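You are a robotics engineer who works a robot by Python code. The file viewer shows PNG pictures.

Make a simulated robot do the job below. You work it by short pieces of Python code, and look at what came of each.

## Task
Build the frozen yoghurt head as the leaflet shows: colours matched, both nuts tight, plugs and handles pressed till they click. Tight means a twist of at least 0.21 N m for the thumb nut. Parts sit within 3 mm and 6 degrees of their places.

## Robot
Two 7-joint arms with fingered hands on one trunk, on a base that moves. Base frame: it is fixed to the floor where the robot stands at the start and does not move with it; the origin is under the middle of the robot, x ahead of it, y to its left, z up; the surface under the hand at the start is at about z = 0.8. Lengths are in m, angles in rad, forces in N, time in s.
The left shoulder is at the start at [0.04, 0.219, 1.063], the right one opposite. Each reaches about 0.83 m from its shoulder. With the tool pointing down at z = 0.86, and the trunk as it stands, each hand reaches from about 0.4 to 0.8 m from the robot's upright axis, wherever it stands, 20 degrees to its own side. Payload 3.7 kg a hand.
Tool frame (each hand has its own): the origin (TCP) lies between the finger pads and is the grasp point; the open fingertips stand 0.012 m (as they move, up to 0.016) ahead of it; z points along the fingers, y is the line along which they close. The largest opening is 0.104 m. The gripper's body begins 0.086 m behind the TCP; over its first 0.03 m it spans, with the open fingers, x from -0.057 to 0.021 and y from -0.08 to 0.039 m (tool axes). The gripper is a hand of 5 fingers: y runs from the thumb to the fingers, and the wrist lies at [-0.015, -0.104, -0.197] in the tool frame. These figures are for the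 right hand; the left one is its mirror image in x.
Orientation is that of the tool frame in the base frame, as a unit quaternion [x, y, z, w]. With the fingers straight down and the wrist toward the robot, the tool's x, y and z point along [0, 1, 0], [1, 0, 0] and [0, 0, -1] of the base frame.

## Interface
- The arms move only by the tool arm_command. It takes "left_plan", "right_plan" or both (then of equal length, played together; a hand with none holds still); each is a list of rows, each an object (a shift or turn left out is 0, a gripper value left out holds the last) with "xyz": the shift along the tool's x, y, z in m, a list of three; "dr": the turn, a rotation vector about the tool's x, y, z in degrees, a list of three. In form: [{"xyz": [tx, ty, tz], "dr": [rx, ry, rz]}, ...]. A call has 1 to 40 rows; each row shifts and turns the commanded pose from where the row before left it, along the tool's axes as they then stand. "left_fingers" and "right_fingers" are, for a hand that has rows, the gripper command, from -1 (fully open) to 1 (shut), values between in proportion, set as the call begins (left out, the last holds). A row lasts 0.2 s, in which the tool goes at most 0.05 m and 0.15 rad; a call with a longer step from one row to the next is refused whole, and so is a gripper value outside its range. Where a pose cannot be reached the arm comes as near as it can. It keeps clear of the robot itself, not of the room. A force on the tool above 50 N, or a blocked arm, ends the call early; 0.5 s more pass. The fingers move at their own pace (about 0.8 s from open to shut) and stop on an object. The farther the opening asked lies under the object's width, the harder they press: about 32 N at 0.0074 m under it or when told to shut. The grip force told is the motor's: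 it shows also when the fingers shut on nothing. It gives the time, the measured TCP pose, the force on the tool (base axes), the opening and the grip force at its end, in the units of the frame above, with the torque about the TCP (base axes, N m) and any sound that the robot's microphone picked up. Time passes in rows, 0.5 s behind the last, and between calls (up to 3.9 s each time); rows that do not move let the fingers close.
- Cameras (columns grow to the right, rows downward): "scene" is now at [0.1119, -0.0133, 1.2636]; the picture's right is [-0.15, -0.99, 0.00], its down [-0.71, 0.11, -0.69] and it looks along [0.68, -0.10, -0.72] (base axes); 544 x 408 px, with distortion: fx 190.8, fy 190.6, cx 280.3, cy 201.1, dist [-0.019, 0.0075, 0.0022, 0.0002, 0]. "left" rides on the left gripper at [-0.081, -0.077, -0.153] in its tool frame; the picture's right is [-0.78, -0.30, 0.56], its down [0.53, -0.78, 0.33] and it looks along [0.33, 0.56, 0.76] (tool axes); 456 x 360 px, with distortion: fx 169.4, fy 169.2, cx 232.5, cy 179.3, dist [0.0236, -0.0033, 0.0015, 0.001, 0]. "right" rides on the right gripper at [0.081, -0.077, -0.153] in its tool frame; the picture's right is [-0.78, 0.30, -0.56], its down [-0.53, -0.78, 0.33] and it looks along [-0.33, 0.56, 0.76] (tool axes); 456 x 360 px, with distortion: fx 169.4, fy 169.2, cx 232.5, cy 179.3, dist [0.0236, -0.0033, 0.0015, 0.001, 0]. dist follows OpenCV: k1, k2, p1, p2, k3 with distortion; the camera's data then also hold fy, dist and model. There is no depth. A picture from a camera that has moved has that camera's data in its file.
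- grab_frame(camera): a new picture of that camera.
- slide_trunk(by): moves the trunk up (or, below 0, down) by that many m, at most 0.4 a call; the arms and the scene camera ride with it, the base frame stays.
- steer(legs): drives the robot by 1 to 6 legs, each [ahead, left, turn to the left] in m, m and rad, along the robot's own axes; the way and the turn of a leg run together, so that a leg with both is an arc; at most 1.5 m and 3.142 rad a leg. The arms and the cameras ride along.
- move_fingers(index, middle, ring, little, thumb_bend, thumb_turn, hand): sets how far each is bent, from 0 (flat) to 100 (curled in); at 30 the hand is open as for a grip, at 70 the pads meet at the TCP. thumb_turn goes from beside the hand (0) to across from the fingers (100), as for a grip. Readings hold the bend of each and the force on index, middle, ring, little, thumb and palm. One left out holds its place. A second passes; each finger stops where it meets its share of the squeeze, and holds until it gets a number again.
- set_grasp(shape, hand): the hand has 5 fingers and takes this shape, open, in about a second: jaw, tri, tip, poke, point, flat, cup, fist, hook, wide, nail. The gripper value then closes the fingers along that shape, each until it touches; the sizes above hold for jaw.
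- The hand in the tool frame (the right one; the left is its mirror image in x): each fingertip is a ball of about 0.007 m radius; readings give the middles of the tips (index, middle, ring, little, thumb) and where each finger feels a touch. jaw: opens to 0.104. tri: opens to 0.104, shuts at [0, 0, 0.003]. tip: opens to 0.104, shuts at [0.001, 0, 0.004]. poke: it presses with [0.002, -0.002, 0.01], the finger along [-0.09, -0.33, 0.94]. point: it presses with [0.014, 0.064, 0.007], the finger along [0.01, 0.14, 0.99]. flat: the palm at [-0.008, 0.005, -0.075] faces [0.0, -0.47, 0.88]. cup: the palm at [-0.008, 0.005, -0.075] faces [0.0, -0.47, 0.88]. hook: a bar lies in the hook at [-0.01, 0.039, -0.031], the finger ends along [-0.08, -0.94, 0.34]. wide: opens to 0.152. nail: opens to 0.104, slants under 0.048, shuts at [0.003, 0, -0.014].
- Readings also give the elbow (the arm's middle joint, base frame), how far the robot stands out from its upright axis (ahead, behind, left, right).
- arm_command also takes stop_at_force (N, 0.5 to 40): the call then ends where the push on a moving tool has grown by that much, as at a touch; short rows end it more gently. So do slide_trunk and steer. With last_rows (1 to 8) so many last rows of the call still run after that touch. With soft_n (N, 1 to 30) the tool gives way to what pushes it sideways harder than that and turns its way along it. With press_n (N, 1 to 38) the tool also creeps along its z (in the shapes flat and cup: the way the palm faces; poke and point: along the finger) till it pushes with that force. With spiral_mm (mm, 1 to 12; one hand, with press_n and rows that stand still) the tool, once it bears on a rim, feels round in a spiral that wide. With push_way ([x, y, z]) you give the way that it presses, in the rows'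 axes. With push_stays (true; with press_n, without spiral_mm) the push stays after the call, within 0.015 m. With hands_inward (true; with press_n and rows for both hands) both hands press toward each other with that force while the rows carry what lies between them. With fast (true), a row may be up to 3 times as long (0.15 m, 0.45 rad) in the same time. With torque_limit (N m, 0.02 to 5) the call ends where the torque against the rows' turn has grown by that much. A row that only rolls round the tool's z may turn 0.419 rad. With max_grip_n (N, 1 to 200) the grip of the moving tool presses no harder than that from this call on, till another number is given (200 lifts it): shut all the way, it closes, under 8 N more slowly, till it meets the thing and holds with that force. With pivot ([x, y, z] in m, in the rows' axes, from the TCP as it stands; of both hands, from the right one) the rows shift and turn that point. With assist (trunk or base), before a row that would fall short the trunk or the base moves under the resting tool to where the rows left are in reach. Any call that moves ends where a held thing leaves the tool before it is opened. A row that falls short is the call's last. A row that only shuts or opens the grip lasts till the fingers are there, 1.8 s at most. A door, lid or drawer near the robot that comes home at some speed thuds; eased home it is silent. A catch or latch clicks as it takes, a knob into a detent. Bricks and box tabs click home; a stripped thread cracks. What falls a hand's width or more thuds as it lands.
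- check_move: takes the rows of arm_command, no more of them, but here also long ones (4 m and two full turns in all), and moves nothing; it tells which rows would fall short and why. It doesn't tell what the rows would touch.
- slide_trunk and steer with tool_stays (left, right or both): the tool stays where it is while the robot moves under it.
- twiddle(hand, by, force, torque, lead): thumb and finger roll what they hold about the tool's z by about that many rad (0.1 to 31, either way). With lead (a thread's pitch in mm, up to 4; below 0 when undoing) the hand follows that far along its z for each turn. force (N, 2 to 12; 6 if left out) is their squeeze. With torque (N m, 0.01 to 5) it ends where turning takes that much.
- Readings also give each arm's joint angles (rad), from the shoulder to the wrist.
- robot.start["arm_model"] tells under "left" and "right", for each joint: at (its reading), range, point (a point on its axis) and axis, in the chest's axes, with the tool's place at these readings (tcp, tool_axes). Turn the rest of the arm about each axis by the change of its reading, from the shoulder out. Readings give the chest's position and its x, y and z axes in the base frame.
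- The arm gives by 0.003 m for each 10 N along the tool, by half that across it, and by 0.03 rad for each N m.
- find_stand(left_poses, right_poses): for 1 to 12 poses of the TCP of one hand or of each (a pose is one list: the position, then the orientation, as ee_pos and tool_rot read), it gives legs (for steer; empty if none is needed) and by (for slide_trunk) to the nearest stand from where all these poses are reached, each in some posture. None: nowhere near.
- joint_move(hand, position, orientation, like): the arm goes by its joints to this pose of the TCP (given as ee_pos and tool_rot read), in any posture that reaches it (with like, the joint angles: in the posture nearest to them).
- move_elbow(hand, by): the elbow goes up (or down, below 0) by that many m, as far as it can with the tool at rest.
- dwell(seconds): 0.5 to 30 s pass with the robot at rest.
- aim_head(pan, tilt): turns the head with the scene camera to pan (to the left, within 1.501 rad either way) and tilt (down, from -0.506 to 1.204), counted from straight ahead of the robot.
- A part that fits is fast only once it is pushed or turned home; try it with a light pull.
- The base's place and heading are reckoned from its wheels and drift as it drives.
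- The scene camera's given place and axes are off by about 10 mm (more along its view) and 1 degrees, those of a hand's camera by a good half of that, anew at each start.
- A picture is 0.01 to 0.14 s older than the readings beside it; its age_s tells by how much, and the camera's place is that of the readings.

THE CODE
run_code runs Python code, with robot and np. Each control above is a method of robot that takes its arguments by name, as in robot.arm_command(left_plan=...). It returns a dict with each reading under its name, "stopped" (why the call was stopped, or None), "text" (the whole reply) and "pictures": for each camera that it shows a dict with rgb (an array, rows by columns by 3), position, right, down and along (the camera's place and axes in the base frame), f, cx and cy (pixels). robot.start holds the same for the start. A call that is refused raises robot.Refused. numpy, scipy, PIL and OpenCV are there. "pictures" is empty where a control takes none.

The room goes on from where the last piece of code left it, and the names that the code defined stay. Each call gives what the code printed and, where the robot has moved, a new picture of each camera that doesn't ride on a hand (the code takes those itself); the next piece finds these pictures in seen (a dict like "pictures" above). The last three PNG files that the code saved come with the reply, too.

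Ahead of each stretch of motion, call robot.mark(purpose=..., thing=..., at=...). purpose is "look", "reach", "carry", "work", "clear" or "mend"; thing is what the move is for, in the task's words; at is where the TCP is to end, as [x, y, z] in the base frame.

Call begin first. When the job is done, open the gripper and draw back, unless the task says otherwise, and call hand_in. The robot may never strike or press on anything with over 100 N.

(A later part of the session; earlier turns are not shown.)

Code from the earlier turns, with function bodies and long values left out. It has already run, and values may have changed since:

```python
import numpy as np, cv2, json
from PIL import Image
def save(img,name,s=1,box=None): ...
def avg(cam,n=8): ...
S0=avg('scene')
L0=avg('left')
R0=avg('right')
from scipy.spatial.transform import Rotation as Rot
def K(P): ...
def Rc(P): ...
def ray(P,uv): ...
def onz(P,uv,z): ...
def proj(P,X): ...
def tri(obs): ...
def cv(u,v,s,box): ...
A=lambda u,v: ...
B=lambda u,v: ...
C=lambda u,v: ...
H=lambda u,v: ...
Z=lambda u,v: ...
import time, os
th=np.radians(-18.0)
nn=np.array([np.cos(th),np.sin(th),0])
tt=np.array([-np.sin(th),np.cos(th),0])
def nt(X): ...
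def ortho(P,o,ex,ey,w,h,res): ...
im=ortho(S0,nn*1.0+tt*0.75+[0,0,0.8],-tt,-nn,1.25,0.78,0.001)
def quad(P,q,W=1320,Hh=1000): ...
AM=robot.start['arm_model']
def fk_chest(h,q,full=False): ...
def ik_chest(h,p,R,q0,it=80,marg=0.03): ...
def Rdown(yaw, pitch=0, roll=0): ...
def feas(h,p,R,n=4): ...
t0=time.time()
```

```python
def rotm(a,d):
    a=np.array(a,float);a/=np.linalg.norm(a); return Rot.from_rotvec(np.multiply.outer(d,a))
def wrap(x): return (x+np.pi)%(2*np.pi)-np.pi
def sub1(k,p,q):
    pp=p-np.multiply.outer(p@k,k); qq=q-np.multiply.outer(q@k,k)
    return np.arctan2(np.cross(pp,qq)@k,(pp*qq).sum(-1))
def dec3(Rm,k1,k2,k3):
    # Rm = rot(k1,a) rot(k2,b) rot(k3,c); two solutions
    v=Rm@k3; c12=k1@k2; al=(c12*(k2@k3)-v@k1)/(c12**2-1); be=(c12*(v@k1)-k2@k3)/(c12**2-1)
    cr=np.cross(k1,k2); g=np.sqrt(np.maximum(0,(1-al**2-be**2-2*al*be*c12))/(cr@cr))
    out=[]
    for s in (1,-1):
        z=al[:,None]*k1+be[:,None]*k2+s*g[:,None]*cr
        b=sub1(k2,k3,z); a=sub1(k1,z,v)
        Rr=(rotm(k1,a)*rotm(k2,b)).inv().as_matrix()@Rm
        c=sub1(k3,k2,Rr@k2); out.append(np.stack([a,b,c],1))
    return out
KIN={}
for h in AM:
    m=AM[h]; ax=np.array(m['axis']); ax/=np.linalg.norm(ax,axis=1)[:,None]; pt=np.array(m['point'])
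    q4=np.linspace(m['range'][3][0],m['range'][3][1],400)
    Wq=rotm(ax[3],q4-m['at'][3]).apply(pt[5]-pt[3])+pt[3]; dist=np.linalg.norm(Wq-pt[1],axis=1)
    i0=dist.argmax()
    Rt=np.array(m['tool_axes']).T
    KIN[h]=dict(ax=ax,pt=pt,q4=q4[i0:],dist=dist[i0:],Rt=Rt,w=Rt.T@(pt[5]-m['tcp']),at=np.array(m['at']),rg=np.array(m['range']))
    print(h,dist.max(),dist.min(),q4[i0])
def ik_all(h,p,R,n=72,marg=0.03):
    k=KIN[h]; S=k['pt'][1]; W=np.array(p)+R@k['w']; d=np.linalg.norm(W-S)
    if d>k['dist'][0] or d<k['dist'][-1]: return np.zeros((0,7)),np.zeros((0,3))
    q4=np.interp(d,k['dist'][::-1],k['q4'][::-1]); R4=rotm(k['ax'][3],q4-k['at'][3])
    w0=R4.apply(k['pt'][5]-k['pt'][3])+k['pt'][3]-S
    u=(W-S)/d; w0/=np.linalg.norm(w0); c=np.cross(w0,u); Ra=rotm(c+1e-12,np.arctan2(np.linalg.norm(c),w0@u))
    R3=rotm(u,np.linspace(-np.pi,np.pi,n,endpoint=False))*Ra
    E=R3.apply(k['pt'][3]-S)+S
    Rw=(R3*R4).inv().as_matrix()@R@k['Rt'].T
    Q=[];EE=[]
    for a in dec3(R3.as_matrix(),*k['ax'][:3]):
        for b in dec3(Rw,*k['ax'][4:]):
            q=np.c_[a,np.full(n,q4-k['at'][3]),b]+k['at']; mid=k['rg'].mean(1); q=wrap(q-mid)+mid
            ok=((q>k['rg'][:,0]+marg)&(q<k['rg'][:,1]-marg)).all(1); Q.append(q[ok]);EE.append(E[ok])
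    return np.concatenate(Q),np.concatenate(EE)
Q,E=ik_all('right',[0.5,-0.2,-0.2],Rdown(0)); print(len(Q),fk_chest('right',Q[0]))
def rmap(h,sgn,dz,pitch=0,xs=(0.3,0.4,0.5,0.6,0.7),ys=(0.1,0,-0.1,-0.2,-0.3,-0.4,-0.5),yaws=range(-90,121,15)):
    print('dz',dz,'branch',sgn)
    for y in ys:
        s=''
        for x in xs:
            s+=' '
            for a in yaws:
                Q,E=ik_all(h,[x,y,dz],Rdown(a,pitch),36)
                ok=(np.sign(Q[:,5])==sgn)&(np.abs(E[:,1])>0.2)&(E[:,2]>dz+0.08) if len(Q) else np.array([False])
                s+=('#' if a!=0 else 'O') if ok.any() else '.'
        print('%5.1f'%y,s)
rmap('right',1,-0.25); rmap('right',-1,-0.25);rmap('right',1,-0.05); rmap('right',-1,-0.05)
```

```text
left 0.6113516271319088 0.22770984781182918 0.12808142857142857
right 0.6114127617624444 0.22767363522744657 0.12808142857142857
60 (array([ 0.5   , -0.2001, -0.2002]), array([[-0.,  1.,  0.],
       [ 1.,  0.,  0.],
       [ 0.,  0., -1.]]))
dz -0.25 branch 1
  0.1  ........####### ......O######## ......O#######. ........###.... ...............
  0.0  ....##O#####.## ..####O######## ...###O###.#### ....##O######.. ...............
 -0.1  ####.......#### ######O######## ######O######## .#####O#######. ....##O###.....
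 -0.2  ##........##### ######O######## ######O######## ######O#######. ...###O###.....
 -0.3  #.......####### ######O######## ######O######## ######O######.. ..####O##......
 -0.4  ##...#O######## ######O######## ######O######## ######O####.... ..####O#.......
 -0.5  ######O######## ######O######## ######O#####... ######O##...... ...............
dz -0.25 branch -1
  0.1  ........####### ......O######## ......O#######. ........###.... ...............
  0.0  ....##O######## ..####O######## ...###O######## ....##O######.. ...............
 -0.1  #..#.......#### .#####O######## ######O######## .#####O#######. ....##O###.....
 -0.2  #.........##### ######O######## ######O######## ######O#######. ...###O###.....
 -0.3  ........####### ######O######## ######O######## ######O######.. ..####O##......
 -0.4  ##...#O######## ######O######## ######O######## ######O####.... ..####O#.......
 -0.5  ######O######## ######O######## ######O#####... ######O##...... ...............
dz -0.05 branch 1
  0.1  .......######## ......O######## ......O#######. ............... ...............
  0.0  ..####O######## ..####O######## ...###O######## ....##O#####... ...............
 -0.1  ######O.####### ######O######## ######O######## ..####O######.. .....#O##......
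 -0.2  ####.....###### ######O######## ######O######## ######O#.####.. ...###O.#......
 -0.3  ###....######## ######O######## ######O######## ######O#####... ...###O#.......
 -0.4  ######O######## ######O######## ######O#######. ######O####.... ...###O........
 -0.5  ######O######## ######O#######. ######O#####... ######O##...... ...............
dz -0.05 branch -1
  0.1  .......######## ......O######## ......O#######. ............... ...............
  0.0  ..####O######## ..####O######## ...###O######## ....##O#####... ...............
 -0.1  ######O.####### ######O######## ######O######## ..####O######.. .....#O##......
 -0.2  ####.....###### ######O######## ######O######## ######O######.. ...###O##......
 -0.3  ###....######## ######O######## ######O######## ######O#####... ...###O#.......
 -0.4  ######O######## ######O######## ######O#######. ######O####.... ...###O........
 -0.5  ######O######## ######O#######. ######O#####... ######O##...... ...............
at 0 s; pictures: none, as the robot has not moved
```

```python
from scipy.spatial.transform import Slerp
ST=dict(robot.start); DB=[]; STOP=[0]; LOG=[]
def upd(r):
    for k,v in r.items():
        if k not in('pictures',): ST[k]=v
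    LOG.append({k:v for k,v in r.items() if k!='pictures'})
    return r
def pose(h): return np.array(ST[h+'_ee_pos'],float),Rot.from_quat(ST[h+'_tool_rot']).as_matrix()
def reg(P,cam,tag=''):
    P=dict(P); P['cam']=cam; P['stop']=STOP[0]; P['tag']=tag; P['id']=len(DB); P['poses']={h:pose(h) for h in('left','right')}
    P['tips']={h:np.array(ST[h+'_fingertips']) for h in('left','right')}; P['base']=ST['robot x, y, heading']
    for k in('position','right','down','along'): P[k]=np.array(P[k],float)
    DB.append(P); return P
S0=reg(S0,'scene','start');L0=reg(L0,'left','start');R0=reg(R0,'right','start')
def snap(cam,tag='',n=None):
    return reg(avg(cam,n or (2 if cam=='scene' else 8)),cam,tag)
def Wn(n,t,z): return nn*n+tt*t+np.array([0,0,z])
def path(p0,R0,wps,rad=0.04):
    # dense polyline through waypoints (p,R[,radius]) with rounded corners
    Ps=[p0]+[np.array(w[0],float) for w in wps]; Rs=[R0]+[w[1] for w in wps]; rads=[0]+[w[2] if len(w)>2 else rad for w in wps]
    sl=Slerp(np.arange(len(Ps)),Rot.from_matrix(np.array(Rs))); Ps=np.array(Ps)
    pos=lambda u:np.array([np.interp(u,np.arange(len(Ps)),Ps[:,i]) for i in range(3)]).T
    U=np.linspace(0,len(Ps)-1,200*(len(Ps)-1)+1); X=pos(U); Ur=U.copy()
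    for i in range(1,len(Ps)-1):
        la=np.linalg.norm(Ps[i]-Ps[i-1]); lb=np.linalg.norm(Ps[i+1]-Ps[i])
        if rads[i]<=0 or min(la,lb)<1e-4: continue
        a=min(0.5,rads[i]/la); b=min(0.5,rads[i]/lb); m=(U>=i-a)&(U<=i+b); s=((U[m]-(i-a))/(a+b))[:,None]
        X[m]=(1-s)**2*pos(i-a)+2*s*(1-s)*Ps[i]+s**2*pos(i+b); Ur[m]=((1-s)**2*(i-a)+2*s*(1-s)*i+s**2*(i+b))[:,0]
    return X,sl(np.clip(Ur,0,len(Ps)-1))
def mkrows(h,wps,v=0.04,w=0.13,N=None,start=None,rad=0.04,ease=True,ret=False):
    p0,R0=start if start is not None else pose(h)
    X,Rs=path(p0,R0,wps,rad)
    ds=np.maximum(np.linalg.norm(np.diff(X,axis=0),axis=1)/v,(Rs[:-1].inv()*Rs[1:]).magnitude()/w); s=np.r_[0,np.cumsum(ds+1e-12)]
    n=N or max(1,int(np.ceil(s[-1]+(1.3 if ease and s[-1]>1.0 else 0))))
    wt=np.ones(n)
    if ease and n>=3: wt[0]=0.55; wt[-1]=0.4; 
    if ease and n>=5: wt[-2]=0.8
    ss=np.r_[0,np.cumsum(wt)]/wt.sum()*s[-1]
    idx=np.interp(ss,s,np.arange(len(s))); Pk=np.array([np.interp(idx,np.arange(len(s)),X[:,i]) for i in range(3)]).T
    Rk=Slerp(np.arange(len(s)),Rs)(np.clip(idx,0,len(s)-1)); rows=[]
    for i in range(n):
        rows.append({'xyz':[float(x) for x in Rk[i].inv().apply(Pk[i+1]-Pk[i])],'dr':[float(x) for x in (Rk[i].inv()*Rk[i+1]).as_rotvec(degrees=True)]})
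    return (rows,Pk,Rk) if ret else rows
def brief(r,hs):
    t=r['text']; extra=[l for l in t.split('\n') if not any(l.startswith(k) for k in('left_','right_','time','trunk travel','robot x','stands out','chest','head pan'))]
    print('t=%.1f'%r['time'],'stopped:',r['stopped'],'|',' / '.join(extra))
    for h in hs:
        print(' ',h,'nt',nt(r[h+'_ee_pos']),'F',r[h+'_force'],'M',r[h+'_moment'],'w',r[h+'_grip_width'],'gf',r[h+'_gripper_force'],'ff',r[h+'_finger forces'])
def go(h,wps,f=None,v=0.04,w=0.13,still=0,rad=0.04,ease=True,**kw):
    rows=mkrows(h,wps,v,w,rad=rad,ease=ease)+[{'xyz':[0,0,0]}]*still
    a={h+'_plan':rows}
    if f is not None: a[h+'_fingers']=float(f)
    r=upd(robot.arm_command(**a,**kw)); brief(r,[h])
    p,R=pose(h); print('   err mm',np.round((nt(p)-nt(wps[-1][0]))*1000,1),'deg',np.round(Rot.from_matrix(R@wps[-1][1].T).as_rotvec(degrees=True),2),'q',r[h+'_joint angles'],'elb',r[h+'_elbow'])
    return r
def chk(h,wps,**k):
    rows=mkrows(h,wps,v=0.1,w=0.25,ease=False,**k); r=robot.check_move(**{h+'_plan':rows}); print(len(rows),r['text'])
def RN(yaw,pitch=0,roll=0): return Rdown(yaw-18,pitch,roll)
w1=[(Wn(0.70,-0.28,1.12),RN(15)),(Wn(0.705,-0.24,0.90),RN(0)),(Wn(0.705,-0.24,0.805),RN(0)),(Wn(0.69,-0.24,0.92),RN(0))]
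chk('right',w1)
chk('right',w1+[(Wn(0.45,-0.15,0.93),RN(40)),(Wn(0.36,0.07,0.88),RN(90)),(Wn(0.36,0.076,0.815),RN(90)),(Wn(0.41,0.076,0.815),RN(90))])
```

```text
8 every row is in reach
right fingertips at the last pose, as now bent (base frame): [[0.638, -0.453, 0.918], [0.633, -0.469, 0.917], [0.628, -0.486, 0.921], [0.622, -0.499, 0.94], [0.525, -0.423, 0.919]]
15 right hand would fall short: row 15 (row 15: joint 7 at its end (1 is at the shoulder); short by 0.054 m and 0.0 rad; another posture of the arm reaches the last pose; with assist the robot looks for a place from which the rows are in reach)
right fingertips at the last pose, as now bent (base frame): [[0.424, 0.003, 0.813], [0.441, -0.001, 0.812], [0.457, -0.006, 0.816], [0.47, -0.013, 0.835], [0.394, -0.11, 0.814]]
at 0 s; pictures: scene
```

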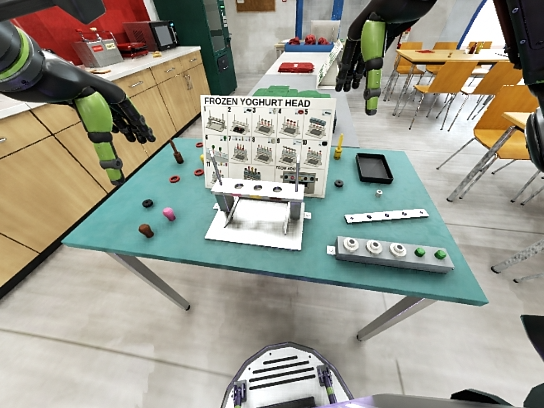

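```python
for pit,rol in [(-15,0),(-8,0),(10,0),(20,0),(0,10),(0,-10),(-10,10),(-10,-10)]:
    w=[(Wn(0.705,-0.24,0.90),RN(0,pit,rol)),(Wn(0.705,-0.24,0.805),RN(0,pit,rol)),(Wn(0.69,-0.24,0.92),RN(0,pit,rol)),(Wn(0.45,-0.15,0.93),RN(40,pit,rol)),(Wn(0.36,0.07,0.88),RN(90,pit,rol)),(Wn(0.36,0.076,0.815),RN(90,pit,rol)),(Wn(0.41,0.076,0.815),RN(90,pit,rol))]
    print(pit,rol,end=' '); r=robot.check_move(right_plan=mkrows('right',w,v=0.05,w=0.2,ease=False)); print(r['text'].split('\n')[0][:230])
    Q,E=ik_all('right',Wn(0.41,0.076,0.815)-ST['chest position'],RN(90,pit,rol),72)
    m=(Q[:,5]>0)&(Q[:,6]<0)
    if m.any(): print('    elbow z range',E[m,2].min(),E[m,2].max(),'j7',Q[m,6].min(),Q[m,6].max())
```

```text
-15 0 right hand would fall short: row 23 (row 23: joint 7 at its end (1 is at the shoulder); short by 0.013 m and 0.017 rad; another posture of the arm reaches the last pose; with assist the robot looks for a place from which the rows 
-8 0 right hand would fall short: row 23 (row 23: joint 7 at its end (1 is at the shoulder); short by 0.014 m and 0.017 rad; another posture of the arm reaches the last pose; with assist the robot looks for a place from which the rows 
10 0 right hand would fall short: row 23 (row 23: joint 3 at its end (1 is at the shoulder); short by 0.02 m and 0.0 rad; another posture of the arm reaches the last pose; with assist the robot looks for a place from which the rows are
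20 0 every row is in reach
0 10 right hand would fall short: row 21, 22, 23 (row 21: joint 7 at its end (1 is at the shoulder); short by 0.019 m and 0.105 rad; another posture of the arm reaches the last pose; with assist the robot looks for a place from which t
0 -10 every row is in reach
    elbow z range 0.0029147588395083378 0.1567508351283841 j7 -2.9535484730411867 -2.281306169666282
-10 10 right hand would fall short: row 22, 23 (row 22: joint 7 at its end (1 is at the shoulder); short by 0.042 m and 0.017 rad; another posture of the arm reaches the last pose; with assist the robot looks for a place from which the r
-10 -10 every row is in reach
    elbow z range 0.015650035107566955 0.17928199342849788 j7 -2.9690477447928973 -2.7718650033098498
at 0 s; pictures: scene
```

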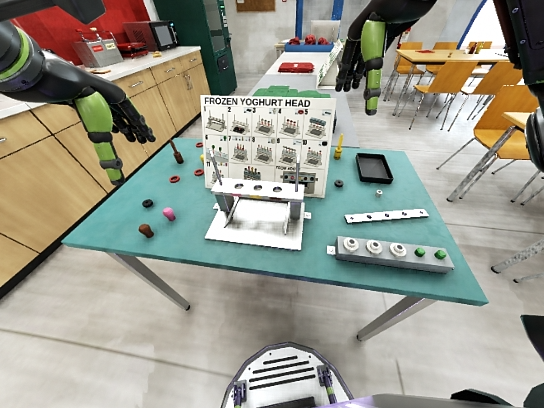

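```python
def fo(w): return float(np.clip(1-2*w/0.104,-1,1))
robot.mark(purpose='reach',thing='drip tray',at=list(Wn(0.705,-0.24,0.81)))
r=upd(robot.set_grasp(shape='tri',hand='right')); print(r['right_fingertips'],r['right_bend'])
r=go('right',[(Wn(0.69,-0.255,1.08),RN(20,0,-5))],f=fo(0.05))
print(r['right_fingertips'],r['right_bend'])
R1=snap('right','overtray'); S1=snap('scene','overtray')
save(R1['rgb'],'a.png',3)
```

```text
[[0.0077, 0.0585, 0.003], [-0.0088, 0.0594, 0.0037], [-0.0256, -0.0075, -0.0497], [-0.0357, -0.0101, -0.0558], [-0.0006, -0.0597, 0.0016]] [31.0, 30.0, 92.0, 92.0, 30.0, 97.0]
t=4.7 stopped: None | right hand out of reach, approached as far as the arm can: row 9 (row 9: joint 7 at its end (1 is at the shoulder); short by 0.017 m and 0.0 rad) / right joints allow a turn about the tool's z of: [2.094, 0.0]
  right nt [ 0.6758 -0.2409  1.0836] F [-0.1, 0.9, -0.4] M [-0.03, 0.03, 0.01] w 0.0494 gf 0.1 ff [0.0, 0.0, 0.0, 0.0, 0.1, 0.0]
   err mm [-14.2  14.1   3.6] deg [ 0.22  0.   -0.13] q [2.122, 1.007, -1.691, 1.21, -1.595, 1.372, -3.005] elb [0.2011, -0.4761, 1.1588]
[[0.0076, 0.032, 0.0039], [-0.009, 0.0323, 0.0034], [-0.0245, -0.0067, -0.0551], [-0.0359, -0.0087, -0.062], [-0.0003, -0.0325, 0.0033]] [51.0, 51.0, 95.0, 96.0, 50.0, 100.0]
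at 5 s; pictures: scene, a.png
```

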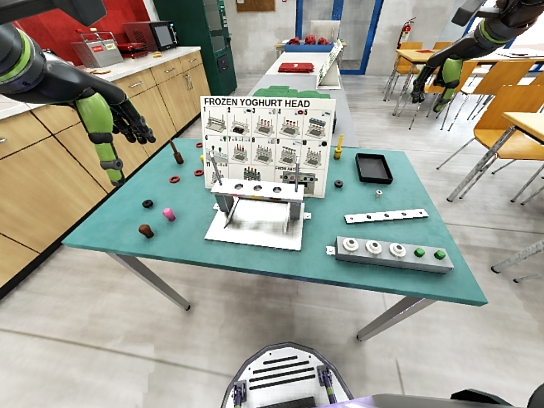

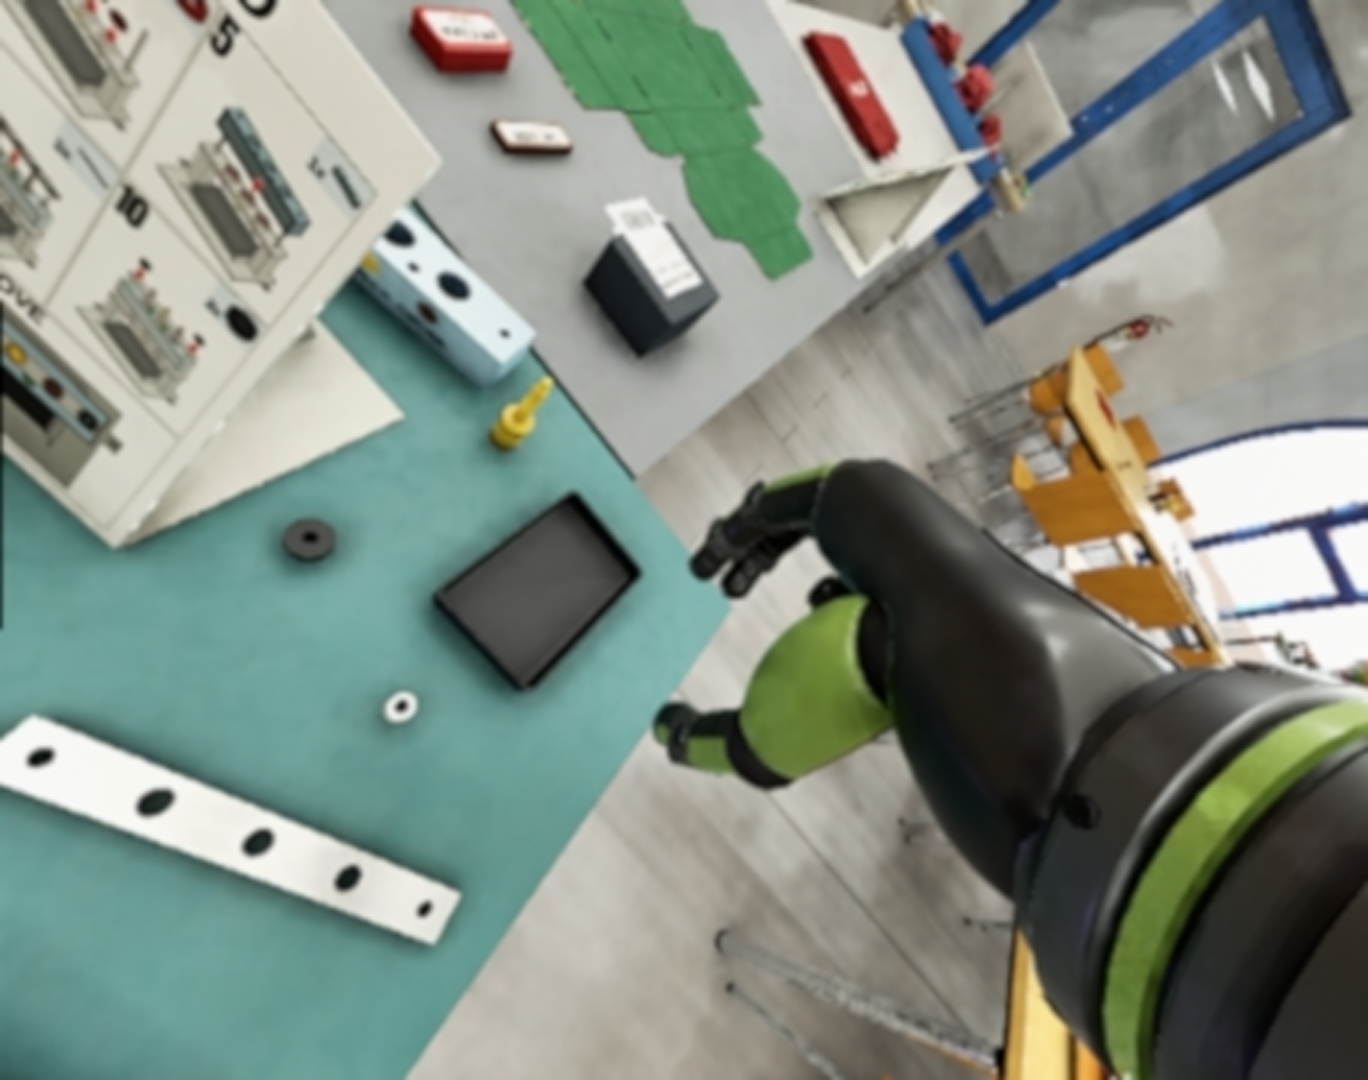

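```python
T3=lambda u,v:cv(u,v,3,(0,0))
for nme,a,b in [('trayNL',B(425,318),T3(436,601)),('trayNR',B(620,322),T3(528,688)),('trayFL',B(402,170),T3(575,492)),('trayFR',B(563,178),T3(641,572)),('nutR',B(293,348),T3(310,537)),('spacer',B(536,402),T3(402,706)),('bar1',B(372,558),T3(41,757)),('bar5',B(789,524),T3(425,909)),('leafTR',Z(878,80),T3(442,160)),('leafBR',B(207,437),T3(113,548)),('yPtop',B(312,52),T3(547,381))]:
    X,e=tri([(S0,a),(R1,b)]); print(nme,nt(X),e)
for nme,uv,z in [('foot',T3(405,416),0.795),('blk FR top',T3(490,368),0.84),('blk BR top',T3(535,335),0.84),('blk FR bot',T3(484,386),0.795),('stud',T3(505,333),0.84),('b3',T3(454,285),0.84),('b2',T3(400,234),0.84),('plug',T3(413,266),0.84),('tBR',T3(731,606),0.795),('greyFR',T3(636,478),0.795)]:
    print(nme,nt(onz(R1,uv,z)))
ch=np.array(ST['chest position']); q0=np.array(ST['right_joint angles'])
Q,E=ik_all('right',Wn(0.70,-0.24,0.95)-ch,RN(0,0,-10),72); m=Q[:,5]<0
i=np.argmin(np.linalg.norm(Q[m,:4]-q0[:4],axis=1)); q1=Q[m][i]; print(q0,q1)
for s in np.linspace(0,1,9):
    t,R=fk_chest('right',q0+(q1-q0)*s); print(nt(t+ch))
print('cabinet',nt(onz(S0,(0,295),0)),nt(onz(S0,(200,115),0)),'legs',nt(onz(S0,(188,309),0)),nt(onz(S0,(359,339),0)))
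```

```text
trayNL [ 0.6904 -0.1731  0.8263] [array([-0.8, -0.4]), array([0.3, 1.4])]
trayNR [ 0.6911 -0.2722  0.8394] [array([-3.3, -1. ]), array([1.4, 4.8])]
trayFL [ 0.831  -0.1685  0.8438] [array([-1.1, -0.7]), array([0.2, 2. ])]
trayFR [ 0.8267 -0.2647  0.8521] [array([-2.4, -1. ]), array([0.8, 3.5])]
nutR [ 0.6591 -0.0931  0.8196] [array([-1.3, -0.9]), array([0.5, 2.7])]
spacer [ 0.629  -0.2214  0.824 ] [array([-2.6, -1. ]), array([1. , 4.3])]
bar1 [ 0.51   -0.1264  0.8101] [array([-2.1, -1.1]), array([0.8, 4.6])]
bar5 [ 0.564  -0.3348  0.8141] [array([-4.7, -0.8]), array([1.9, 6.8])]
leafTR [ 0.7278 -0.0413  1.0717] [array([0.5, 1. ]), array([ 0.1, -3.3])]
leafBR [ 0.5864 -0.0456  0.8077] [array([-1.1, -0.8]), array([0.6, 2.6])]
yPtop [ 0.8171 -0.0926  0.9268] [array([-0.3, -0.3]), array([0. , 0.7])]
foot [ 0.7802 -0.0313  0.795 ]
blk FR top [ 0.8468 -0.0369  0.84  ]
blk BR top [ 0.9106 -0.0243  0.84  ]
blk FR bot [ 0.8603 -0.0338  0.795 ]
stud [ 0.8833 -0.0136  0.84  ]
b3 [0.8705 0.038  0.84  ]
b2 [0.8583 0.0882 0.84  ]
plug [0.8488 0.0607 0.84  ]
tBR [ 0.9418 -0.3727  0.795 ]
greyFR [ 0.9428 -0.1878  0.795 ]
[ 2.122  1.007 -1.691  1.21  -1.595  1.372 -3.005] [ 1.9537  0.9974 -1.8921  1.3738  1.2329 -1.2101  0.6915]
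[ 0.6746 -0.2392  1.0875]
[ 0.681  -0.1286  1.1234]
[ 0.6881 -0.0668  1.1993]
[ 0.7161 -0.071   1.2731]
[ 0.7637 -0.1259  1.298 ]
[ 0.8068 -0.1947  1.2525]
[ 0.8163 -0.2431  1.1527]
[ 0.7781 -0.256   1.0391]
[ 0.7    -0.24    0.9498]
cabinet [0.2219 1.8177 0.    ] [3.0279 1.8469 0.    ] legs [0.3348 0.618  0.    ] [ 0.3516 -0.3723  0.    ]
at 5 s; pictures: none, as the robot has not moved
```

```python
lib=r'''
import scipy.sparse as sp, scipy.sparse.linalg as spl
CAL={c:np.zeros(6) for c in('scene','left','right')}; GS={0:np.zeros(3)}; PERT={}; PTS={}; OBS={}
GSP={}
def Gm(s):
    g=GS.setdefault(s,np.zeros(3)); return Rot.from_euler('z',g[2]).as_matrix(),np.array([g[0],g[1],0])
def cor(P,pert=True):
    if P.get('corr'): P=DB[P['id']]
    d=CAL[P['cam']]+(PERT.get(P['id'],0) if pert else 0); R=Rc(P); u,_,vt=np.linalg.svd(R); R=u@vt
    Rg,tg=Gm(P['stop']); c=Rg@(P['position']+R@d[:3])+tg; R=Rg@R@Rot.from_rotvec(d[3:]).as_matrix()
    Q=dict(P); Q.update(position=c,right=R[:,0],down=R[:,1],along=R[:,2],corr=True); return Q
def undist(P,uv): return cv2.undistortPointsIter(np.array(uv,float).reshape(-1,1,2),K(P),np.array(P['dist'],float),None,None,(3,30,1e-8)).reshape(-1,2)
def pj(P,G):
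    c=(G-P['position'])@Rc(P); z=np.maximum(c[...,2],1e-4); x=c[...,0]/z; y=c[...,1]/z
    k1,k2,p1,p2,k3=P['dist']; r2=x*x+y*y; f=1+k1*r2+k2*r2*r2
    u=P['f']*(x*f+2*p1*x*y+p2*(r2+2*x*x))+P['cx']; v=P['fy']*(y*f+p1*(r2+2*y*y)+2*p2*x*y)+P['cy']
    bad=(c[...,2]<0.01)|(r2>4); return np.stack([np.where(bad,-99,u),np.where(bad,-99,v)],-1)
def addobs(name,P,uv,sig=0.5,X0=None):
    OBS[(name,P['id'])]=(undist(P,uv)[0],sig,np.array(uv,float))
    if X0 is not None and name not in PTS: PTS[name]=np.array(X0,float)
ZP={}
def BA(it=6,verbose=True,ps=(0.0005,0.0012)):
    cnt={}
    for (n_,i) in OBS: cnt.setdefault(n_,[]).append(i)
    names=[n_ for n_ in cnt if len(cnt[n_])>=2]
    for n_ in names:
        if n_ not in PTS: PTS[n_]=tri([(cor(DB[i]),OBS[(n_,i)][2]) for i in cnt[n_]])[0]
    ni={n_:k for k,n_ in enumerate(names)}; keys=[k for k in OBS if k[0] in ni]
    ims=sorted({k[1] for k in keys}); ii={a:k for k,a in enumerate(ims)}; stops=sorted({DB[i]['stop'] for i in ims}-{0}); cams=['scene','left','right']
    oP=np.array([ni[k[0]] for k in keys]); oI=np.array([ii[k[1]] for k in keys]); xn=np.array([OBS[k][0] for k in keys]); sg=np.array([OBS[k][1] for k in keys])
    oS=18; oE=oS+3*len(stops); oX=oE+6*len(ims); N=oX+3*len(names); X=np.array([PTS[n_] for n_ in names]); m=len(keys)
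    fs=np.array([DB[i]['f'] for i in ims])[oI]; ci=np.array([cams.index(DB[i]['cam']) for i in ims])[oI]; si=np.array([stops.index(DB[i]['stop']) if DB[i]['stop'] else -1 for i in ims])[oI]
    for k_ in range(it):
        Cs=[cor(DB[i]) for i in ims]; R=np.array([Rc(c) for c in Cs])[oI]; c=np.array([c['position'] for c in Cs])[oI]
        Xc=np.einsum('nji,nj->ni',R,X[oP]-c); z=np.maximum(Xc[:,2],0.02); res=(Xc[:,:2]/z[:,None]-xn)*fs[:,None]
        e=np.linalg.norm(res,axis=1)/sg; sc=max(1.5,8/(2**k_)) if it>4 else 1.5; w=1/np.sqrt(1+(e/sc)**2)/sg
        D=np.zeros((m,2,3)); D[:,0,0]=D[:,1,1]=1/z; D[:,:,2]=-Xc[:,:2]/z[:,None]**2; D*=(fs*w)[:,None,None]
        Sk=np.zeros((m,3,3)); Sk[:,0,1]=-Xc[:,2];Sk[:,0,2]=Xc[:,1];Sk[:,1,0]=Xc[:,2];Sk[:,1,2]=-Xc[:,0];Sk[:,2,0]=-Xc[:,1];Sk[:,2,1]=Xc[:,0]
        Jp=np.concatenate([-D,D@Sk],2); JX=D@R.transpose(0,2,1)
        g0=np.array([np.r_[GS.get(DB[i]['stop'],np.zeros(3))[:2],0] for i in ims])[oI]; dX=X[oP]-g0
        Js=np.stack([-JX[:,:,0],-JX[:,:,1],-(JX[:,:,0]*-dX[:,1,None]+JX[:,:,1]*dX[:,0,None])],2)*(si>=0)[:,None,None]
        cols=np.concatenate([6*ci[:,None]+np.arange(6),oE+6*oI[:,None]+np.arange(6),oX+3*oP[:,None]+np.arange(3),(oS+3*np.maximum(si,0)[:,None]+np.arange(3))],1)
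        V=np.concatenate([Jp,Jp,JX,Js],2); J=sp.csr_matrix((V.ravel(),(np.repeat(np.arange(2*m),18),np.repeat(cols,2,0).ravel())),shape=(2*m,N))
        pw=np.r_[1/np.r_[[.008]*3,[.014]*3,[.005]*3,[.009]*3,[.005]*3,[.009]*3],np.tile([1/.05,1/.05,1/.05],len(stops)),np.tile(1/np.r_[[ps[0]]*3,[ps[1]]*3],len(ims)),np.full(3*len(names),0.5)]
        cur=np.r_[np.concatenate([CAL[c_] for c_ in cams]),np.array([GS[s] for s in stops]).ravel(),np.array([PERT.get(i,np.zeros(6)) for i in ims]).ravel(),np.zeros(3*len(names))]
        for n_,(z0,s_) in ZP.items():
            if n_ in ni: j=oX+3*ni[n_]+2; pw[j]=1/s_; cur[j]=X[ni[n_],2]-z0
        Hs=(J.T@J+sp.diags(pw**2)).tocsc(); g=J.T@(res*w[:,None]).ravel()+pw**2*cur
        Hxx=Hs[oX:,oX:]; blocks=np.zeros((len(names),3,3))
        for a in range(3):
            for b in range(3): blocks[:,a,b]=np.asarray(Hxx[np.arange(len(names))*3+a,np.arange(len(names))*3+b]).ravel()
        Hi=sp.bsr_matrix((np.linalg.inv(blocks),np.arange(len(names)),np.arange(len(names)+1))).tocsr(); Hcx=Hs[:oX,oX:]
        Sm=Hs[:oX,:oX].toarray()-(Hcx@Hi@Hcx.T).toarray(); dc=-np.linalg.solve(Sm,g[:oX]-Hcx@(Hi@g[oX:])); dx=-Hi@(g[oX:]+Hcx.T@dc)
        for a,c_ in enumerate(cams): CAL[c_]=CAL[c_]+dc[6*a:6*a+6]
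        for a,s in enumerate(stops): GS[s]=GS[s]+dc[oS+3*a:oS+3*a+3]
        for a,i in enumerate(ims): PERT[i]=PERT.get(i,np.zeros(6))+dc[oE+6*a:oE+6*a+6]
        X=X+dx.reshape(-1,3)
    for n_ in names: PTS[n_]=X[ni[n_]]
    global RES; RES={k:res[j] for j,k in enumerate(keys)}
    if verbose:
        sd=np.sqrt(np.diag(np.linalg.inv(Sm))); er=np.linalg.norm(res,axis=1)
        print('BA pts',len(names),'obs',m,'median px %.2f'%np.median(er),'>1.5px',(er>1.5).sum())
        for a,c_ in enumerate(cams): print(' ',c_,np.round(CAL[c_][:3]*1e3,1),np.round(np.degrees(CAL[c_][3:]),2),'sd',np.round(sd[6*a:6*a+3]*1e3,1),np.round(np.degrees(sd[6*a+3:6*a+6]),2))
        for a,s in enumerate(stops[-2:]): a=stops.index(s); print('  stop',s,GS[s],'sd',sd[oS+3*a:oS+3*a+3])
def gray(P):
    B_=DB[P['id']]
    if 'g' not in B_: B_['g']=(B_['rgb'].astype(np.float32)**1.0).mean(2)
    return B_['g']
def patch(P,X,ex,ey,res,n):
    a=np.arange(-n,n+1)*res; G=X+a[None,:,None]*ex+a[:,None,None]*ey; uv=pj(P,G).astype(np.float32)
    h_,w_=P['rgb'].shape[:2]; inside=(uv[...,0]>2)&(uv[...,0]<w_-2)&(uv[...,1]>2)&(uv[...,1]<h_-2)
    return cv2.remap(gray(P),uv[...,0],uv[...,1],cv2.INTER_CUBIC),inside
def pixsize(P,X,ex,ey):
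    uv=pj(P,np.array([X,X+ex*1e-3,X+ey*1e-3]))
    if (uv==-99).any(): return 9,9
    s=np.linalg.svd(uv[1:]-uv[0])[1]; return 1e-3/max(s[1],1e-6),1e-3/max(s[0],1e-6)
def match(Pa,Pb,X,ex,ey,half,search,thr=0.8):
    sa=pixsize(Pa,X,ex,ey); sb=pixsize(Pb,X,ex,ey); s=max(sa[0],sb[0])
    if s>half/3.2: return None
    res=max(s/2.5,half/20); n=int(half/res); k=max(3,int(search*max(sa[1],sb[1])/res))
    A_,ia=patch(Pa,X,ex,ey,res,n); B_,ib=patch(Pb,X,ex,ey,res,n+k)
    if not ia.all() or not ib[k:-k,k:-k].all(): return None
    bl=lambda im,ss:cv2.GaussianBlur(im,(0,0),max(0.4,0.6*np.sqrt(max(0,s*s-ss[0]*ss[1]))/res))
    A_=bl(A_,sa);B_=bl(B_,sb)
    if A_.std()<2.5: return None
    cc=cv2.matchTemplate(B_,A_,cv2.TM_CCOEFF_NORMED); j,i=np.unravel_index(cc.argmax(),cc.shape)
    if cc[j,i]<thr or min(i,j)==0 or max(i,j)==2*k: return None
    g=np.array([cc[j,i+1]-cc[j,i-1],cc[j+1,i]-cc[j-1,i]])/2; xy=(cc[j+1,i+1]-cc[j+1,i-1]-cc[j-1,i+1]+cc[j-1,i-1])/4
    Hh=np.array([[cc[j,i+1]+cc[j,i-1]-2*cc[j,i],xy],[xy,cc[j+1,i]+cc[j-1,i]-2*cc[j,i]]]); ev=np.linalg.eigvalsh(-Hh)
    if ev[0]<0.12*ev[1] or ev[0]<=0: return None
    d=np.array([i-k,j-k])-np.linalg.solve(Hh,g); return pj(Pb,X+res*(d[0]*ex+d[1]*ey)),cc[j,i],s/np.sqrt(sb[0]*sb[1])
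'''
exec(lib)
man={'leafTL':[(S0,Z(62,60)),(L0,C(152,292))],'leafBL':[(S0,A(935,380)),(L0,C(438,800)),(R0,H(145,203))],'leafBR':[(S0,B(207,437)),(R0,H(375,421)),(R1,T3(113,548))],'leafTR':[(S0,Z(878,80)),(R0,H(529,292)),(R1,T3(442,160))],
'plFL':[(S0,A(930,683)),(L0,H(603,440))],'plFR':[(S0,B(66,750)),(R0,H(208,516))],'sLt':[(S0,Z(124,392)),(L0,C(503,628)),(R0,H(110,163))],'sLb':[(S0,Z(186,596)),(L0,C(599,774)),(R0,H(136,250))],
'sRt':[(S0,Z(650,420)),(R0,H(321,370))],'sRb':[(S0,Z(639,637)),(L0,C(1298,535)),(R0,H(298,403))],'h1':[(S0,Z(295,606)),(L0,C(732,729)),(R0,H(180,291))],'h2':[(S0,Z(408,615)),(L0,C(890,674)),(R0,H(221,330))],'h3':[(S0,Z(525,625)),(L0,C(1080,606)),(R0,H(262,368))],
'ring1':[(S0,A(747,324)),(R0,H(79,105))],'ring2':[(S0,A(893,283)),(L0,C(340,729))],'ring3':[(S0,A(898,120)),(L0,C(229,577))],'nutR':[(S0,B(293,348)),(R0,H(425,411)),(R1,T3(310,537))],'nutL':[(S0,A(586,466)),(L0,H(436,403))],
'trNL':[(S0,B(425,318)),(R1,T3(436,601))],'trNR':[(S0,B(620,322)),(R1,T3(528,688))],'trFL':[(S0,B(402,170)),(R1,T3(575,492))],'trFR':[(S0,B(563,178)),(R1,T3(641,572))],'spR':[(S0,B(536,402)),(R1,T3(402,706)),(R0,H(468,480))],
'bar1':[(S0,B(372,558)),(R1,T3(41,757)),(R0,H(377,503))],'bar2':[(S0,B(476,551)),(R1,T3(155,802)),(R0,H(407,518))],'bar3':[(S0,B(582,541)),(R1,T3(258,843))],'bar4':[(S0,B(686,533)),(R1,T3(348,878))],'bar5':[(S0,B(789,524)),(R1,T3(425,909))],
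'yPt':[(S0,B(312,52)),(R1,T3(547,381))],'tBR':[(S0,B(686,158)),(R1,T3(731,606))],'nz1':[(S0,B(371,699)),(R0,H(308,577))],'nz2':[(S0,B(513,717)),(R0,H(343,608))],'nz3':[(S0,B(657,734)),(R0,H(378,639))],'pl1':[(S0,B(780,757)),(R0,H(408,663))],'pl2':[(S0,B(904,772)),(R0,H(433,686))],
'bPt':[(S0,A(720,90)),(L0,C(120,650))],'pinkH':[(S0,A(707,514)),(L0,H(488,410))],'brownH':[(S0,A(563,616)),(L0,H(472,463))],'tBL':[(S0,A(750,78)),(L0,C(100,610))]}
for n_,o in man.items():
    for P,uv in o: addobs(n_,P,uv,0.8)
BA(8)
for n_ in man: print(n_,nt(PTS[n_]),[np.round(np.linalg.norm(RES[(n_,P['id'])]),1) for P,_ in man[n_]])
```

```text
BA pts 39 obs 91 median px 0.17 >1.5px 1
  scene [ 1.7 -2.9 10.6] [-0.02 -1.2   0.52] sd [4.  5.1 3.7] [0.46 0.3  0.33]
  left [ 4.  -0.   8.4] [-0.5   0.42 -0.44] sd [3.9 3.8 3.6] [0.39 0.41 0.37]
  right [  2.7   1.2 -12.5] [-0.   -0.1   0.54] sd [3.8 3.7 3.6] [0.32 0.34 0.31]
leafTL [0.7363 0.3964 1.063 ] [np.float64(0.5), np.float64(0.3)]
leafBL [0.5739 0.3853 0.8004] [np.float64(0.2), np.float64(0.5), np.float64(0.6)]
leafBR [ 0.5827 -0.0349  0.8085] [np.float64(0.3), np.float64(0.9), np.float64(0.2)]
leafTR [ 0.7356 -0.03    1.0651] [np.float64(0.3), np.float64(0.4), np.float64(0.1)]
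plFL [0.37   0.2903 0.8065] [np.float64(0.1), np.float64(0.1)]
plFR [0.3778 0.0227 0.8081] [np.float64(0.0), np.float64(0.0)]
sLt [0.4977 0.2688 1.0121] [np.float64(0.3), np.float64(0.1), np.float64(0.1)]
sLb [0.4961 0.2683 0.9016] [np.float64(0.3), np.float64(0.0), np.float64(0.2)]
sRt [0.5005 0.0524 1.0153] [np.float64(0.0), np.float64(0.0)]
sRb [0.4998 0.0515 0.9018] [np.float64(0.3), np.float64(0.1), np.float64(0.2)]
h1 [0.497  0.2141 0.9017] [np.float64(0.2), np.float64(0.1), np.float64(0.1)]
h2 [0.497  0.1593 0.9037] [np.float64(0.1), np.float64(0.1), np.float64(0.2)]
h3 [0.4989 0.104  0.9035] [np.float64(0.3), np.float64(0.1), np.float64(0.1)]
ring1 [0.5991 0.5226 0.8072] [np.float64(0.3), np.float64(0.2)]
ring2 [0.6577 0.4542 0.8032] [np.float64(0.1), np.float64(0.1)]
ring3 [0.8867 0.5715 0.7848] [np.float64(0.2), np.float64(0.2)]
nutR [ 0.6586 -0.0822  0.813 ] [np.float64(0.2), np.float64(0.5), np.float64(0.2)]
nutL [0.4607 0.5301 0.821 ] [np.float64(0.1), np.float64(0.2)]
trNL [ 0.6914 -0.1672  0.8153] [np.float64(2.1), np.float64(0.4)]
trNR [ 0.6942 -0.2657  0.8283] [np.float64(0.5), np.float64(0.4)]
trFL [ 0.8486 -0.1617  0.8231] [np.float64(0.2), np.float64(0.1)]
trFR [ 0.8461 -0.263   0.8291] [np.float64(0.3), np.float64(0.2)]
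spR [ 0.6276 -0.2127  0.817 ] [np.float64(0.2), np.float64(0.1), np.float64(0.4)]
bar1 [ 0.5048 -0.1161  0.8129] [np.float64(0.2), np.float64(0.1), np.float64(0.2)]
bar2 [ 0.5183 -0.1668  0.8118] [np.float64(0.2), np.float64(0.1), np.float64(0.5)]
bar3 [ 0.5323 -0.22    0.8123] [np.float64(0.1), np.float64(0.0)]
bar4 [ 0.5468 -0.2729  0.8114] [np.float64(0.0), np.float64(0.0)]
bar5 [ 0.5606 -0.3245  0.8121] [np.float64(0.2), np.float64(0.2)]
yPt [ 0.8339 -0.083   0.9107] [np.float64(0.2), np.float64(0.1)]
tBR [ 0.9362 -0.3753  0.8002] [np.float64(0.4), np.float64(0.4)]
nz1 [ 0.3953 -0.0973  0.8522] [np.float64(0.0), np.float64(0.0)]
nz2 [ 0.396  -0.1519  0.8514] [np.float64(0.4), np.float64(0.4)]
nz3 [ 0.3969 -0.2069  0.8518] [np.float64(0.2), np.float64(0.2)]
pl1 [ 0.3995 -0.2578  0.8441] [np.float64(0.3), np.float64(0.4)]
pl2 [ 0.3999 -0.3025  0.8443] [np.float64(0.0), np.float64(0.0)]
bPt [0.7441 0.5964 0.8858] [np.float64(0.0), np.float64(0.0)]
pinkH [0.4247 0.4243 0.8406] [np.float64(0.2), np.float64(0.2)]
brownH [0.3569 0.4536 0.8419] [np.float64(0.1), np.float64(0.1)]
tBL [0.959  0.7566 0.7723] [np.float64(0.1), np.float64(0.1)]
at 5 s; pictures: none, as the robot has not moved
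```

```python
lib2=r'''
ANC={}; PL={}
def hit(P,uv,X0,N):
    d=ray(P,uv); return P['position']+d*((X0-P['position'])@N)/(d@N)
def seed(P,pl,inside,dist,maxn=150,q=0.02):
    o,ex,ey=PL[pl]; N=np.cross(ex,ey); Q=cor(P); g=cv2.GaussianBlur(gray(P),(0,0),0.8)
    cs=cv2.goodFeaturesToTrack(g,1500,q,4,blockSize=5).reshape(-1,2); c=0
    for uv in cs:
        d=ray(Q,uv)
        if ((o-Q['position'])@N)/(d@N)<0: continue
        X=hit(Q,uv,o,N)
        if not inside(X): continue
        if any(a['pl']==pl and np.linalg.norm(a['X']-X)<dist for a in ANC.values()): continue
        nm='%s_%d'%(pl,len(ANC)); ANC[nm]=dict(pl=pl,X=X,ims=[P['id']]); addobs(nm,P,uv,0.3,X); c+=1
        if c>=maxn: break
    return c
def track(P,search=4,pls=None,thr=0.85):
    Q=cor(P); c=0; cc={}
    for nm,a in ANC.items():
        if P['id'] in a['ims'] or (pls and a['pl'] not in pls): continue
        o,ex,ey=PL[a['pl']]; N=np.cross(ex,ey); X=PTS[nm] if len(a['ims'])>1 else a['X']
        uv=pj(Q,X)
        if not(5<uv[0]<Q['rgb'].shape[1]-5 and 5<uv[1]<Q['rgb'].shape[0]-5): continue
        if ((Q['position']-X)@N)*((DB[a['ims'][0]]['position']-X)@N)<0: continue
        for i in a['ims']:
            if i not in cc: cc[i]=cor(DB[i])
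        sb=pixsize(Q,X,ex,ey)[0]; cand=a['ims'][:1]+a['ims'][1:][-8:]; ss=[pixsize(cc[i],X,ex,ey)[0] for i in cand]
        i=cand[int(np.argmin(np.maximum(ss,sb*0.7)))]; Pa=cc[i]; Xa=hit(Pa,OBS[(nm,i)][2],X,N); s=max(sb,pixsize(Pa,X,ex,ey)[0])
        half=max(4*s,0.008)
        if half>HMAX.get(a['pl'],0.03): continue
        m=match(Pa,Q,Xa,ex,ey,half,search,thr)
        if m is None: continue
        addobs(nm,P,m[0],0.25*max(1,m[2]*0.7)); a['ims'].append(P['id']); c+=1
    return c
def prune(th=1.2):
    c=0
    for k,r_ in list(RES.items()):
        if k[0] in ANC and k in OBS and np.linalg.norm(r_)>th*OBS[k][1]/0.3:
            if len(ANC[k[0]]['ims'])>1 and k[1]!=ANC[k[0]]['ims'][0]: del OBS[k]; ANC[k[0]]['ims'].remove(k[1]); c+=1
    return c
HMAX={'floor':0.12,'grey':0.06}
'''
exec(lib2)
c4=np.array([PTS[k] for k in('leafBL','leafBR','leafTR','leafTL')]); o=c4.mean(0); ex=c4[1]+c4[2]-c4[0]-c4[3]; ex[2]=0; ex/=np.linalg.norm(ex); ey=c4[2]+c4[3]-c4[0]-c4[1]; ey-=ex*(ey@ex); ey/=np.linalg.norm(ey)
PL['leaf']=(o,ex,ey); PL['floor']=(np.zeros(3),np.array([1.,0,0]),np.array([0,1.,0])); PL['grey']=(np.array([0,0,.80]),np.array([1.,0,0]),np.array([0,1.,0]))
inleaf=lambda X:abs((X-PL['leaf'][0])@PL['leaf'][1])<0.2 and abs((X-PL['leaf'][0])@PL['leaf'][2])<0.145
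for P in (R1,L0,R0): print(seed(P,'leaf',inleaf,0.014))
ingrey=lambda X:0.98<X@nn<1.6 and -0.15<X@tt<0.4
print(seed(R1,'grey',ingrey,0.03,40))
for P in (S0,L0,R0,R1,S1): print(track(P,4))
BA(8); print(prune()); BA(4)
LP=np.array([PTS[k] for k,a in ANC.items() if a['pl']=='leaf' and len(a['ims'])>2]); u,s,vt=np.linalg.svd(LP-LP.mean(0)); print(len(LP),s/np.sqrt(len(LP)),nt(vt[2]))
for n_ in ['trNL','trNR','trFL','trFR','h1','h2','h3','sLb','sRb','bar1','bar5','plFL','plFR']: print(n_,nt(PTS[n_]))
```

```text
46
119
19
23
129
9
123
0
127
BA pts 196 obs 636 median px 0.08 >1.5px 1
  scene [ 1.2 -2.4 10.1] [ 0.12 -1.04  0.44] sd [3.5 3.9 3.4] [0.33 0.21 0.23]
  left [ 4.6 -2.7 10.5] [-0.7   0.6  -0.14] sd [3.4 3.5 3.4] [0.32 0.28 0.2 ]
  right [  2.1   2.2 -15.4] [0.04 0.16 0.67] sd [3.3 3.4 3.3] [0.26 0.2  0.26]
0
BA pts 196 obs 636 median px 0.08 >1.5px 1
  scene [ 1.2 -2.4 10.1] [ 0.12 -1.04  0.44] sd [3.5 3.9 3.4] [0.33 0.21 0.23]
  left [ 4.6 -2.7 10.5] [-0.7   0.6  -0.14] sd [3.4 3.5 3.4] [0.32 0.28 0.2 ]
  right [  2.1   2.2 -15.4] [0.04 0.16 0.67] sd [3.3 3.4 3.3] [0.26 0.2  0.26]
127 [0.1127 0.0663 0.0005] [-0.863  -0.022   0.5046]
trNL [ 0.6898 -0.1677  0.819 ]
trNR [ 0.6921 -0.2657  0.8325]
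trFL [ 0.8466 -0.1626  0.8271]
trFR [ 0.8434 -0.2634  0.8336]
h1 [0.4964 0.2131 0.9032]
h2 [0.4966 0.1587 0.9046]
h3 [0.4986 0.1036 0.9038]
sLb [0.4954 0.2668 0.9036]
sRb [0.4997 0.0511 0.9014]
bar1 [ 0.504  -0.1165  0.8159]
bar5 [ 0.5591 -0.324   0.8161]
plFL [0.3705 0.2892 0.8069]
plFR [0.3773 0.0219 0.8106]
at 5 s; pictures: none, as the robot has not moved
```

```python
lib=lib.replace("[.008]*3,[.014]*3,[.005]*3,[.009]*3,[.005]*3,[.009]*3","[.007,.007,.016],[.014]*3,[.004,.004,.01],[.009]*3,[.004,.004,.01],[.009]*3")
exec(lib[lib.index('def BA('):lib.index('def gray')])
BA(4)
def tipsW(P,h):
    p,R=P['poses'][h]; Rg,tg=Gm(P['stop']); return (P['tips'][h]@R.T+p)@Rg.T+tg
def view(P,center,rad,name=None,s=None,curves=(),pts=(),balls=(),gain=1.0,grid=0,ret=False,size=900):
    Q=cor(P) if not P.get('corr') else P
    c=np.array(center,float); uv=pj(Q,c) if len(c)==3 else c
    x0,y0=int(round(uv[0]-rad)),int(round(uv[1]-rad)); s=s or max(1,int(size/(2*rad)))
    M=np.array([[s,0,(-x0+.5)*s-.5],[0,s,(-y0+.5)*s-.5]],float)
    im=cv2.warpAffine(Q['rgb'],M,(2*rad*s,2*rad*s),flags=cv2.INTER_CUBIC)
    if gain!=1: im=(255*(im/255.)**(1/gain)).astype(np.uint8)
    tf=lambda u:np.round((np.array(u)@M[:,:2].T+M[:,2])*16).astype(np.int32)
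    for cu in curves: cv2.polylines(im,[tf(pj(Q,np.array(cu)))],False,(255,0,255),1,cv2.LINE_AA,4)
    for X in pts: cv2.circle(im,tuple(int(a) for a in tf(pj(Q,np.array(X)))),40,(255,0,0),-1,cv2.LINE_AA,4)
    for X,r_ in balls:
        d=X-Q['position']; d/=np.linalg.norm(d); a=np.cross(d,[0.3,0.2,1]); a/=np.linalg.norm(a); b=np.cross(d,a); an=np.linspace(0,2*np.pi,33)[:,None]
        cv2.polylines(im,[tf(pj(Q,X+r_*(np.cos(an)*a+np.sin(an)*b)))],False,(255,255,0),1,cv2.LINE_AA,4)
    if grid:
        for u in range((x0//grid+1)*grid,x0+2*rad,grid): x=int((u-x0+.5)*s); cv2.line(im,(x,0),(x,8),(255,0,0),1); cv2.putText(im,str(u),(x-12,22),0,0.4,(255,0,0),1)
        for u in range((y0//grid+1)*grid,y0+2*rad,grid): x=int((u-y0+.5)*s); cv2.line(im,(0,x),(8,x),(255,0,0),1); cv2.putText(im,str(u),(10,x+4),0,0.4,(255,0,0),1)
    if name: Image.fromarray(im).save(name); print(name,'img',P['id'],'x0,y0,s',x0,y0,s); VW[name[0]]=(x0,y0,s)
    if ret or not name: return im
VW={}
def px(k,u,v): x0,y0,s=VW[k]; return cv(u,v,s,(x0,y0))
def bal(P,h): return [(X,0.007) for X in tipsW(P,h)]
view(R1,tipsW(R1,'right')[[0,4]].mean(0),50,'a.png',balls=bal(R1,'right'),gain=1.5)
view(L0,tipsW(L0,'left')[[0,4]].mean(0),80,'b.png',balls=bal(L0,'left'),gain=1.5)
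im=np.hstack([view(S0,tipsW(S0,'left')[[0,4]].mean(0),40,balls=bal(S0,'left'),s=6,gain=1.5),view(S0,tipsW(S0,'right')[[0,4]].mean(0),40,balls=bal(S0,'right'),s=6,gain=1.5),view(S1,tipsW(S1,'right')[[0,4]].mean(0),40,balls=bal(S1,'right'),s=6,gain=1.5)])
Image.fromarray(im).save('c.png')
```

```text
BA pts 196 obs 636 median px 0.08 >1.5px 1
  scene [-1.8 -2.1  9.1] [ 0.17 -1.03  0.46] sd [3.1 3.4 5.3] [0.33 0.21 0.23]
  left [ 1.8 -0.9 10.9] [-0.62  0.61 -0.13] sd [3.  3.1 5.3] [0.32 0.29 0.2 ]
  right [  0.1   0.6 -17.7] [0.03 0.19 0.71] sd [3.  2.9 5.2] [0.26 0.2  0.26]
a.png img 3 x0,y0,s 178 158 9
b.png img 1 x0,y0,s 152 133 5
at 5 s; pictures: a.png, b.png, c.png
```

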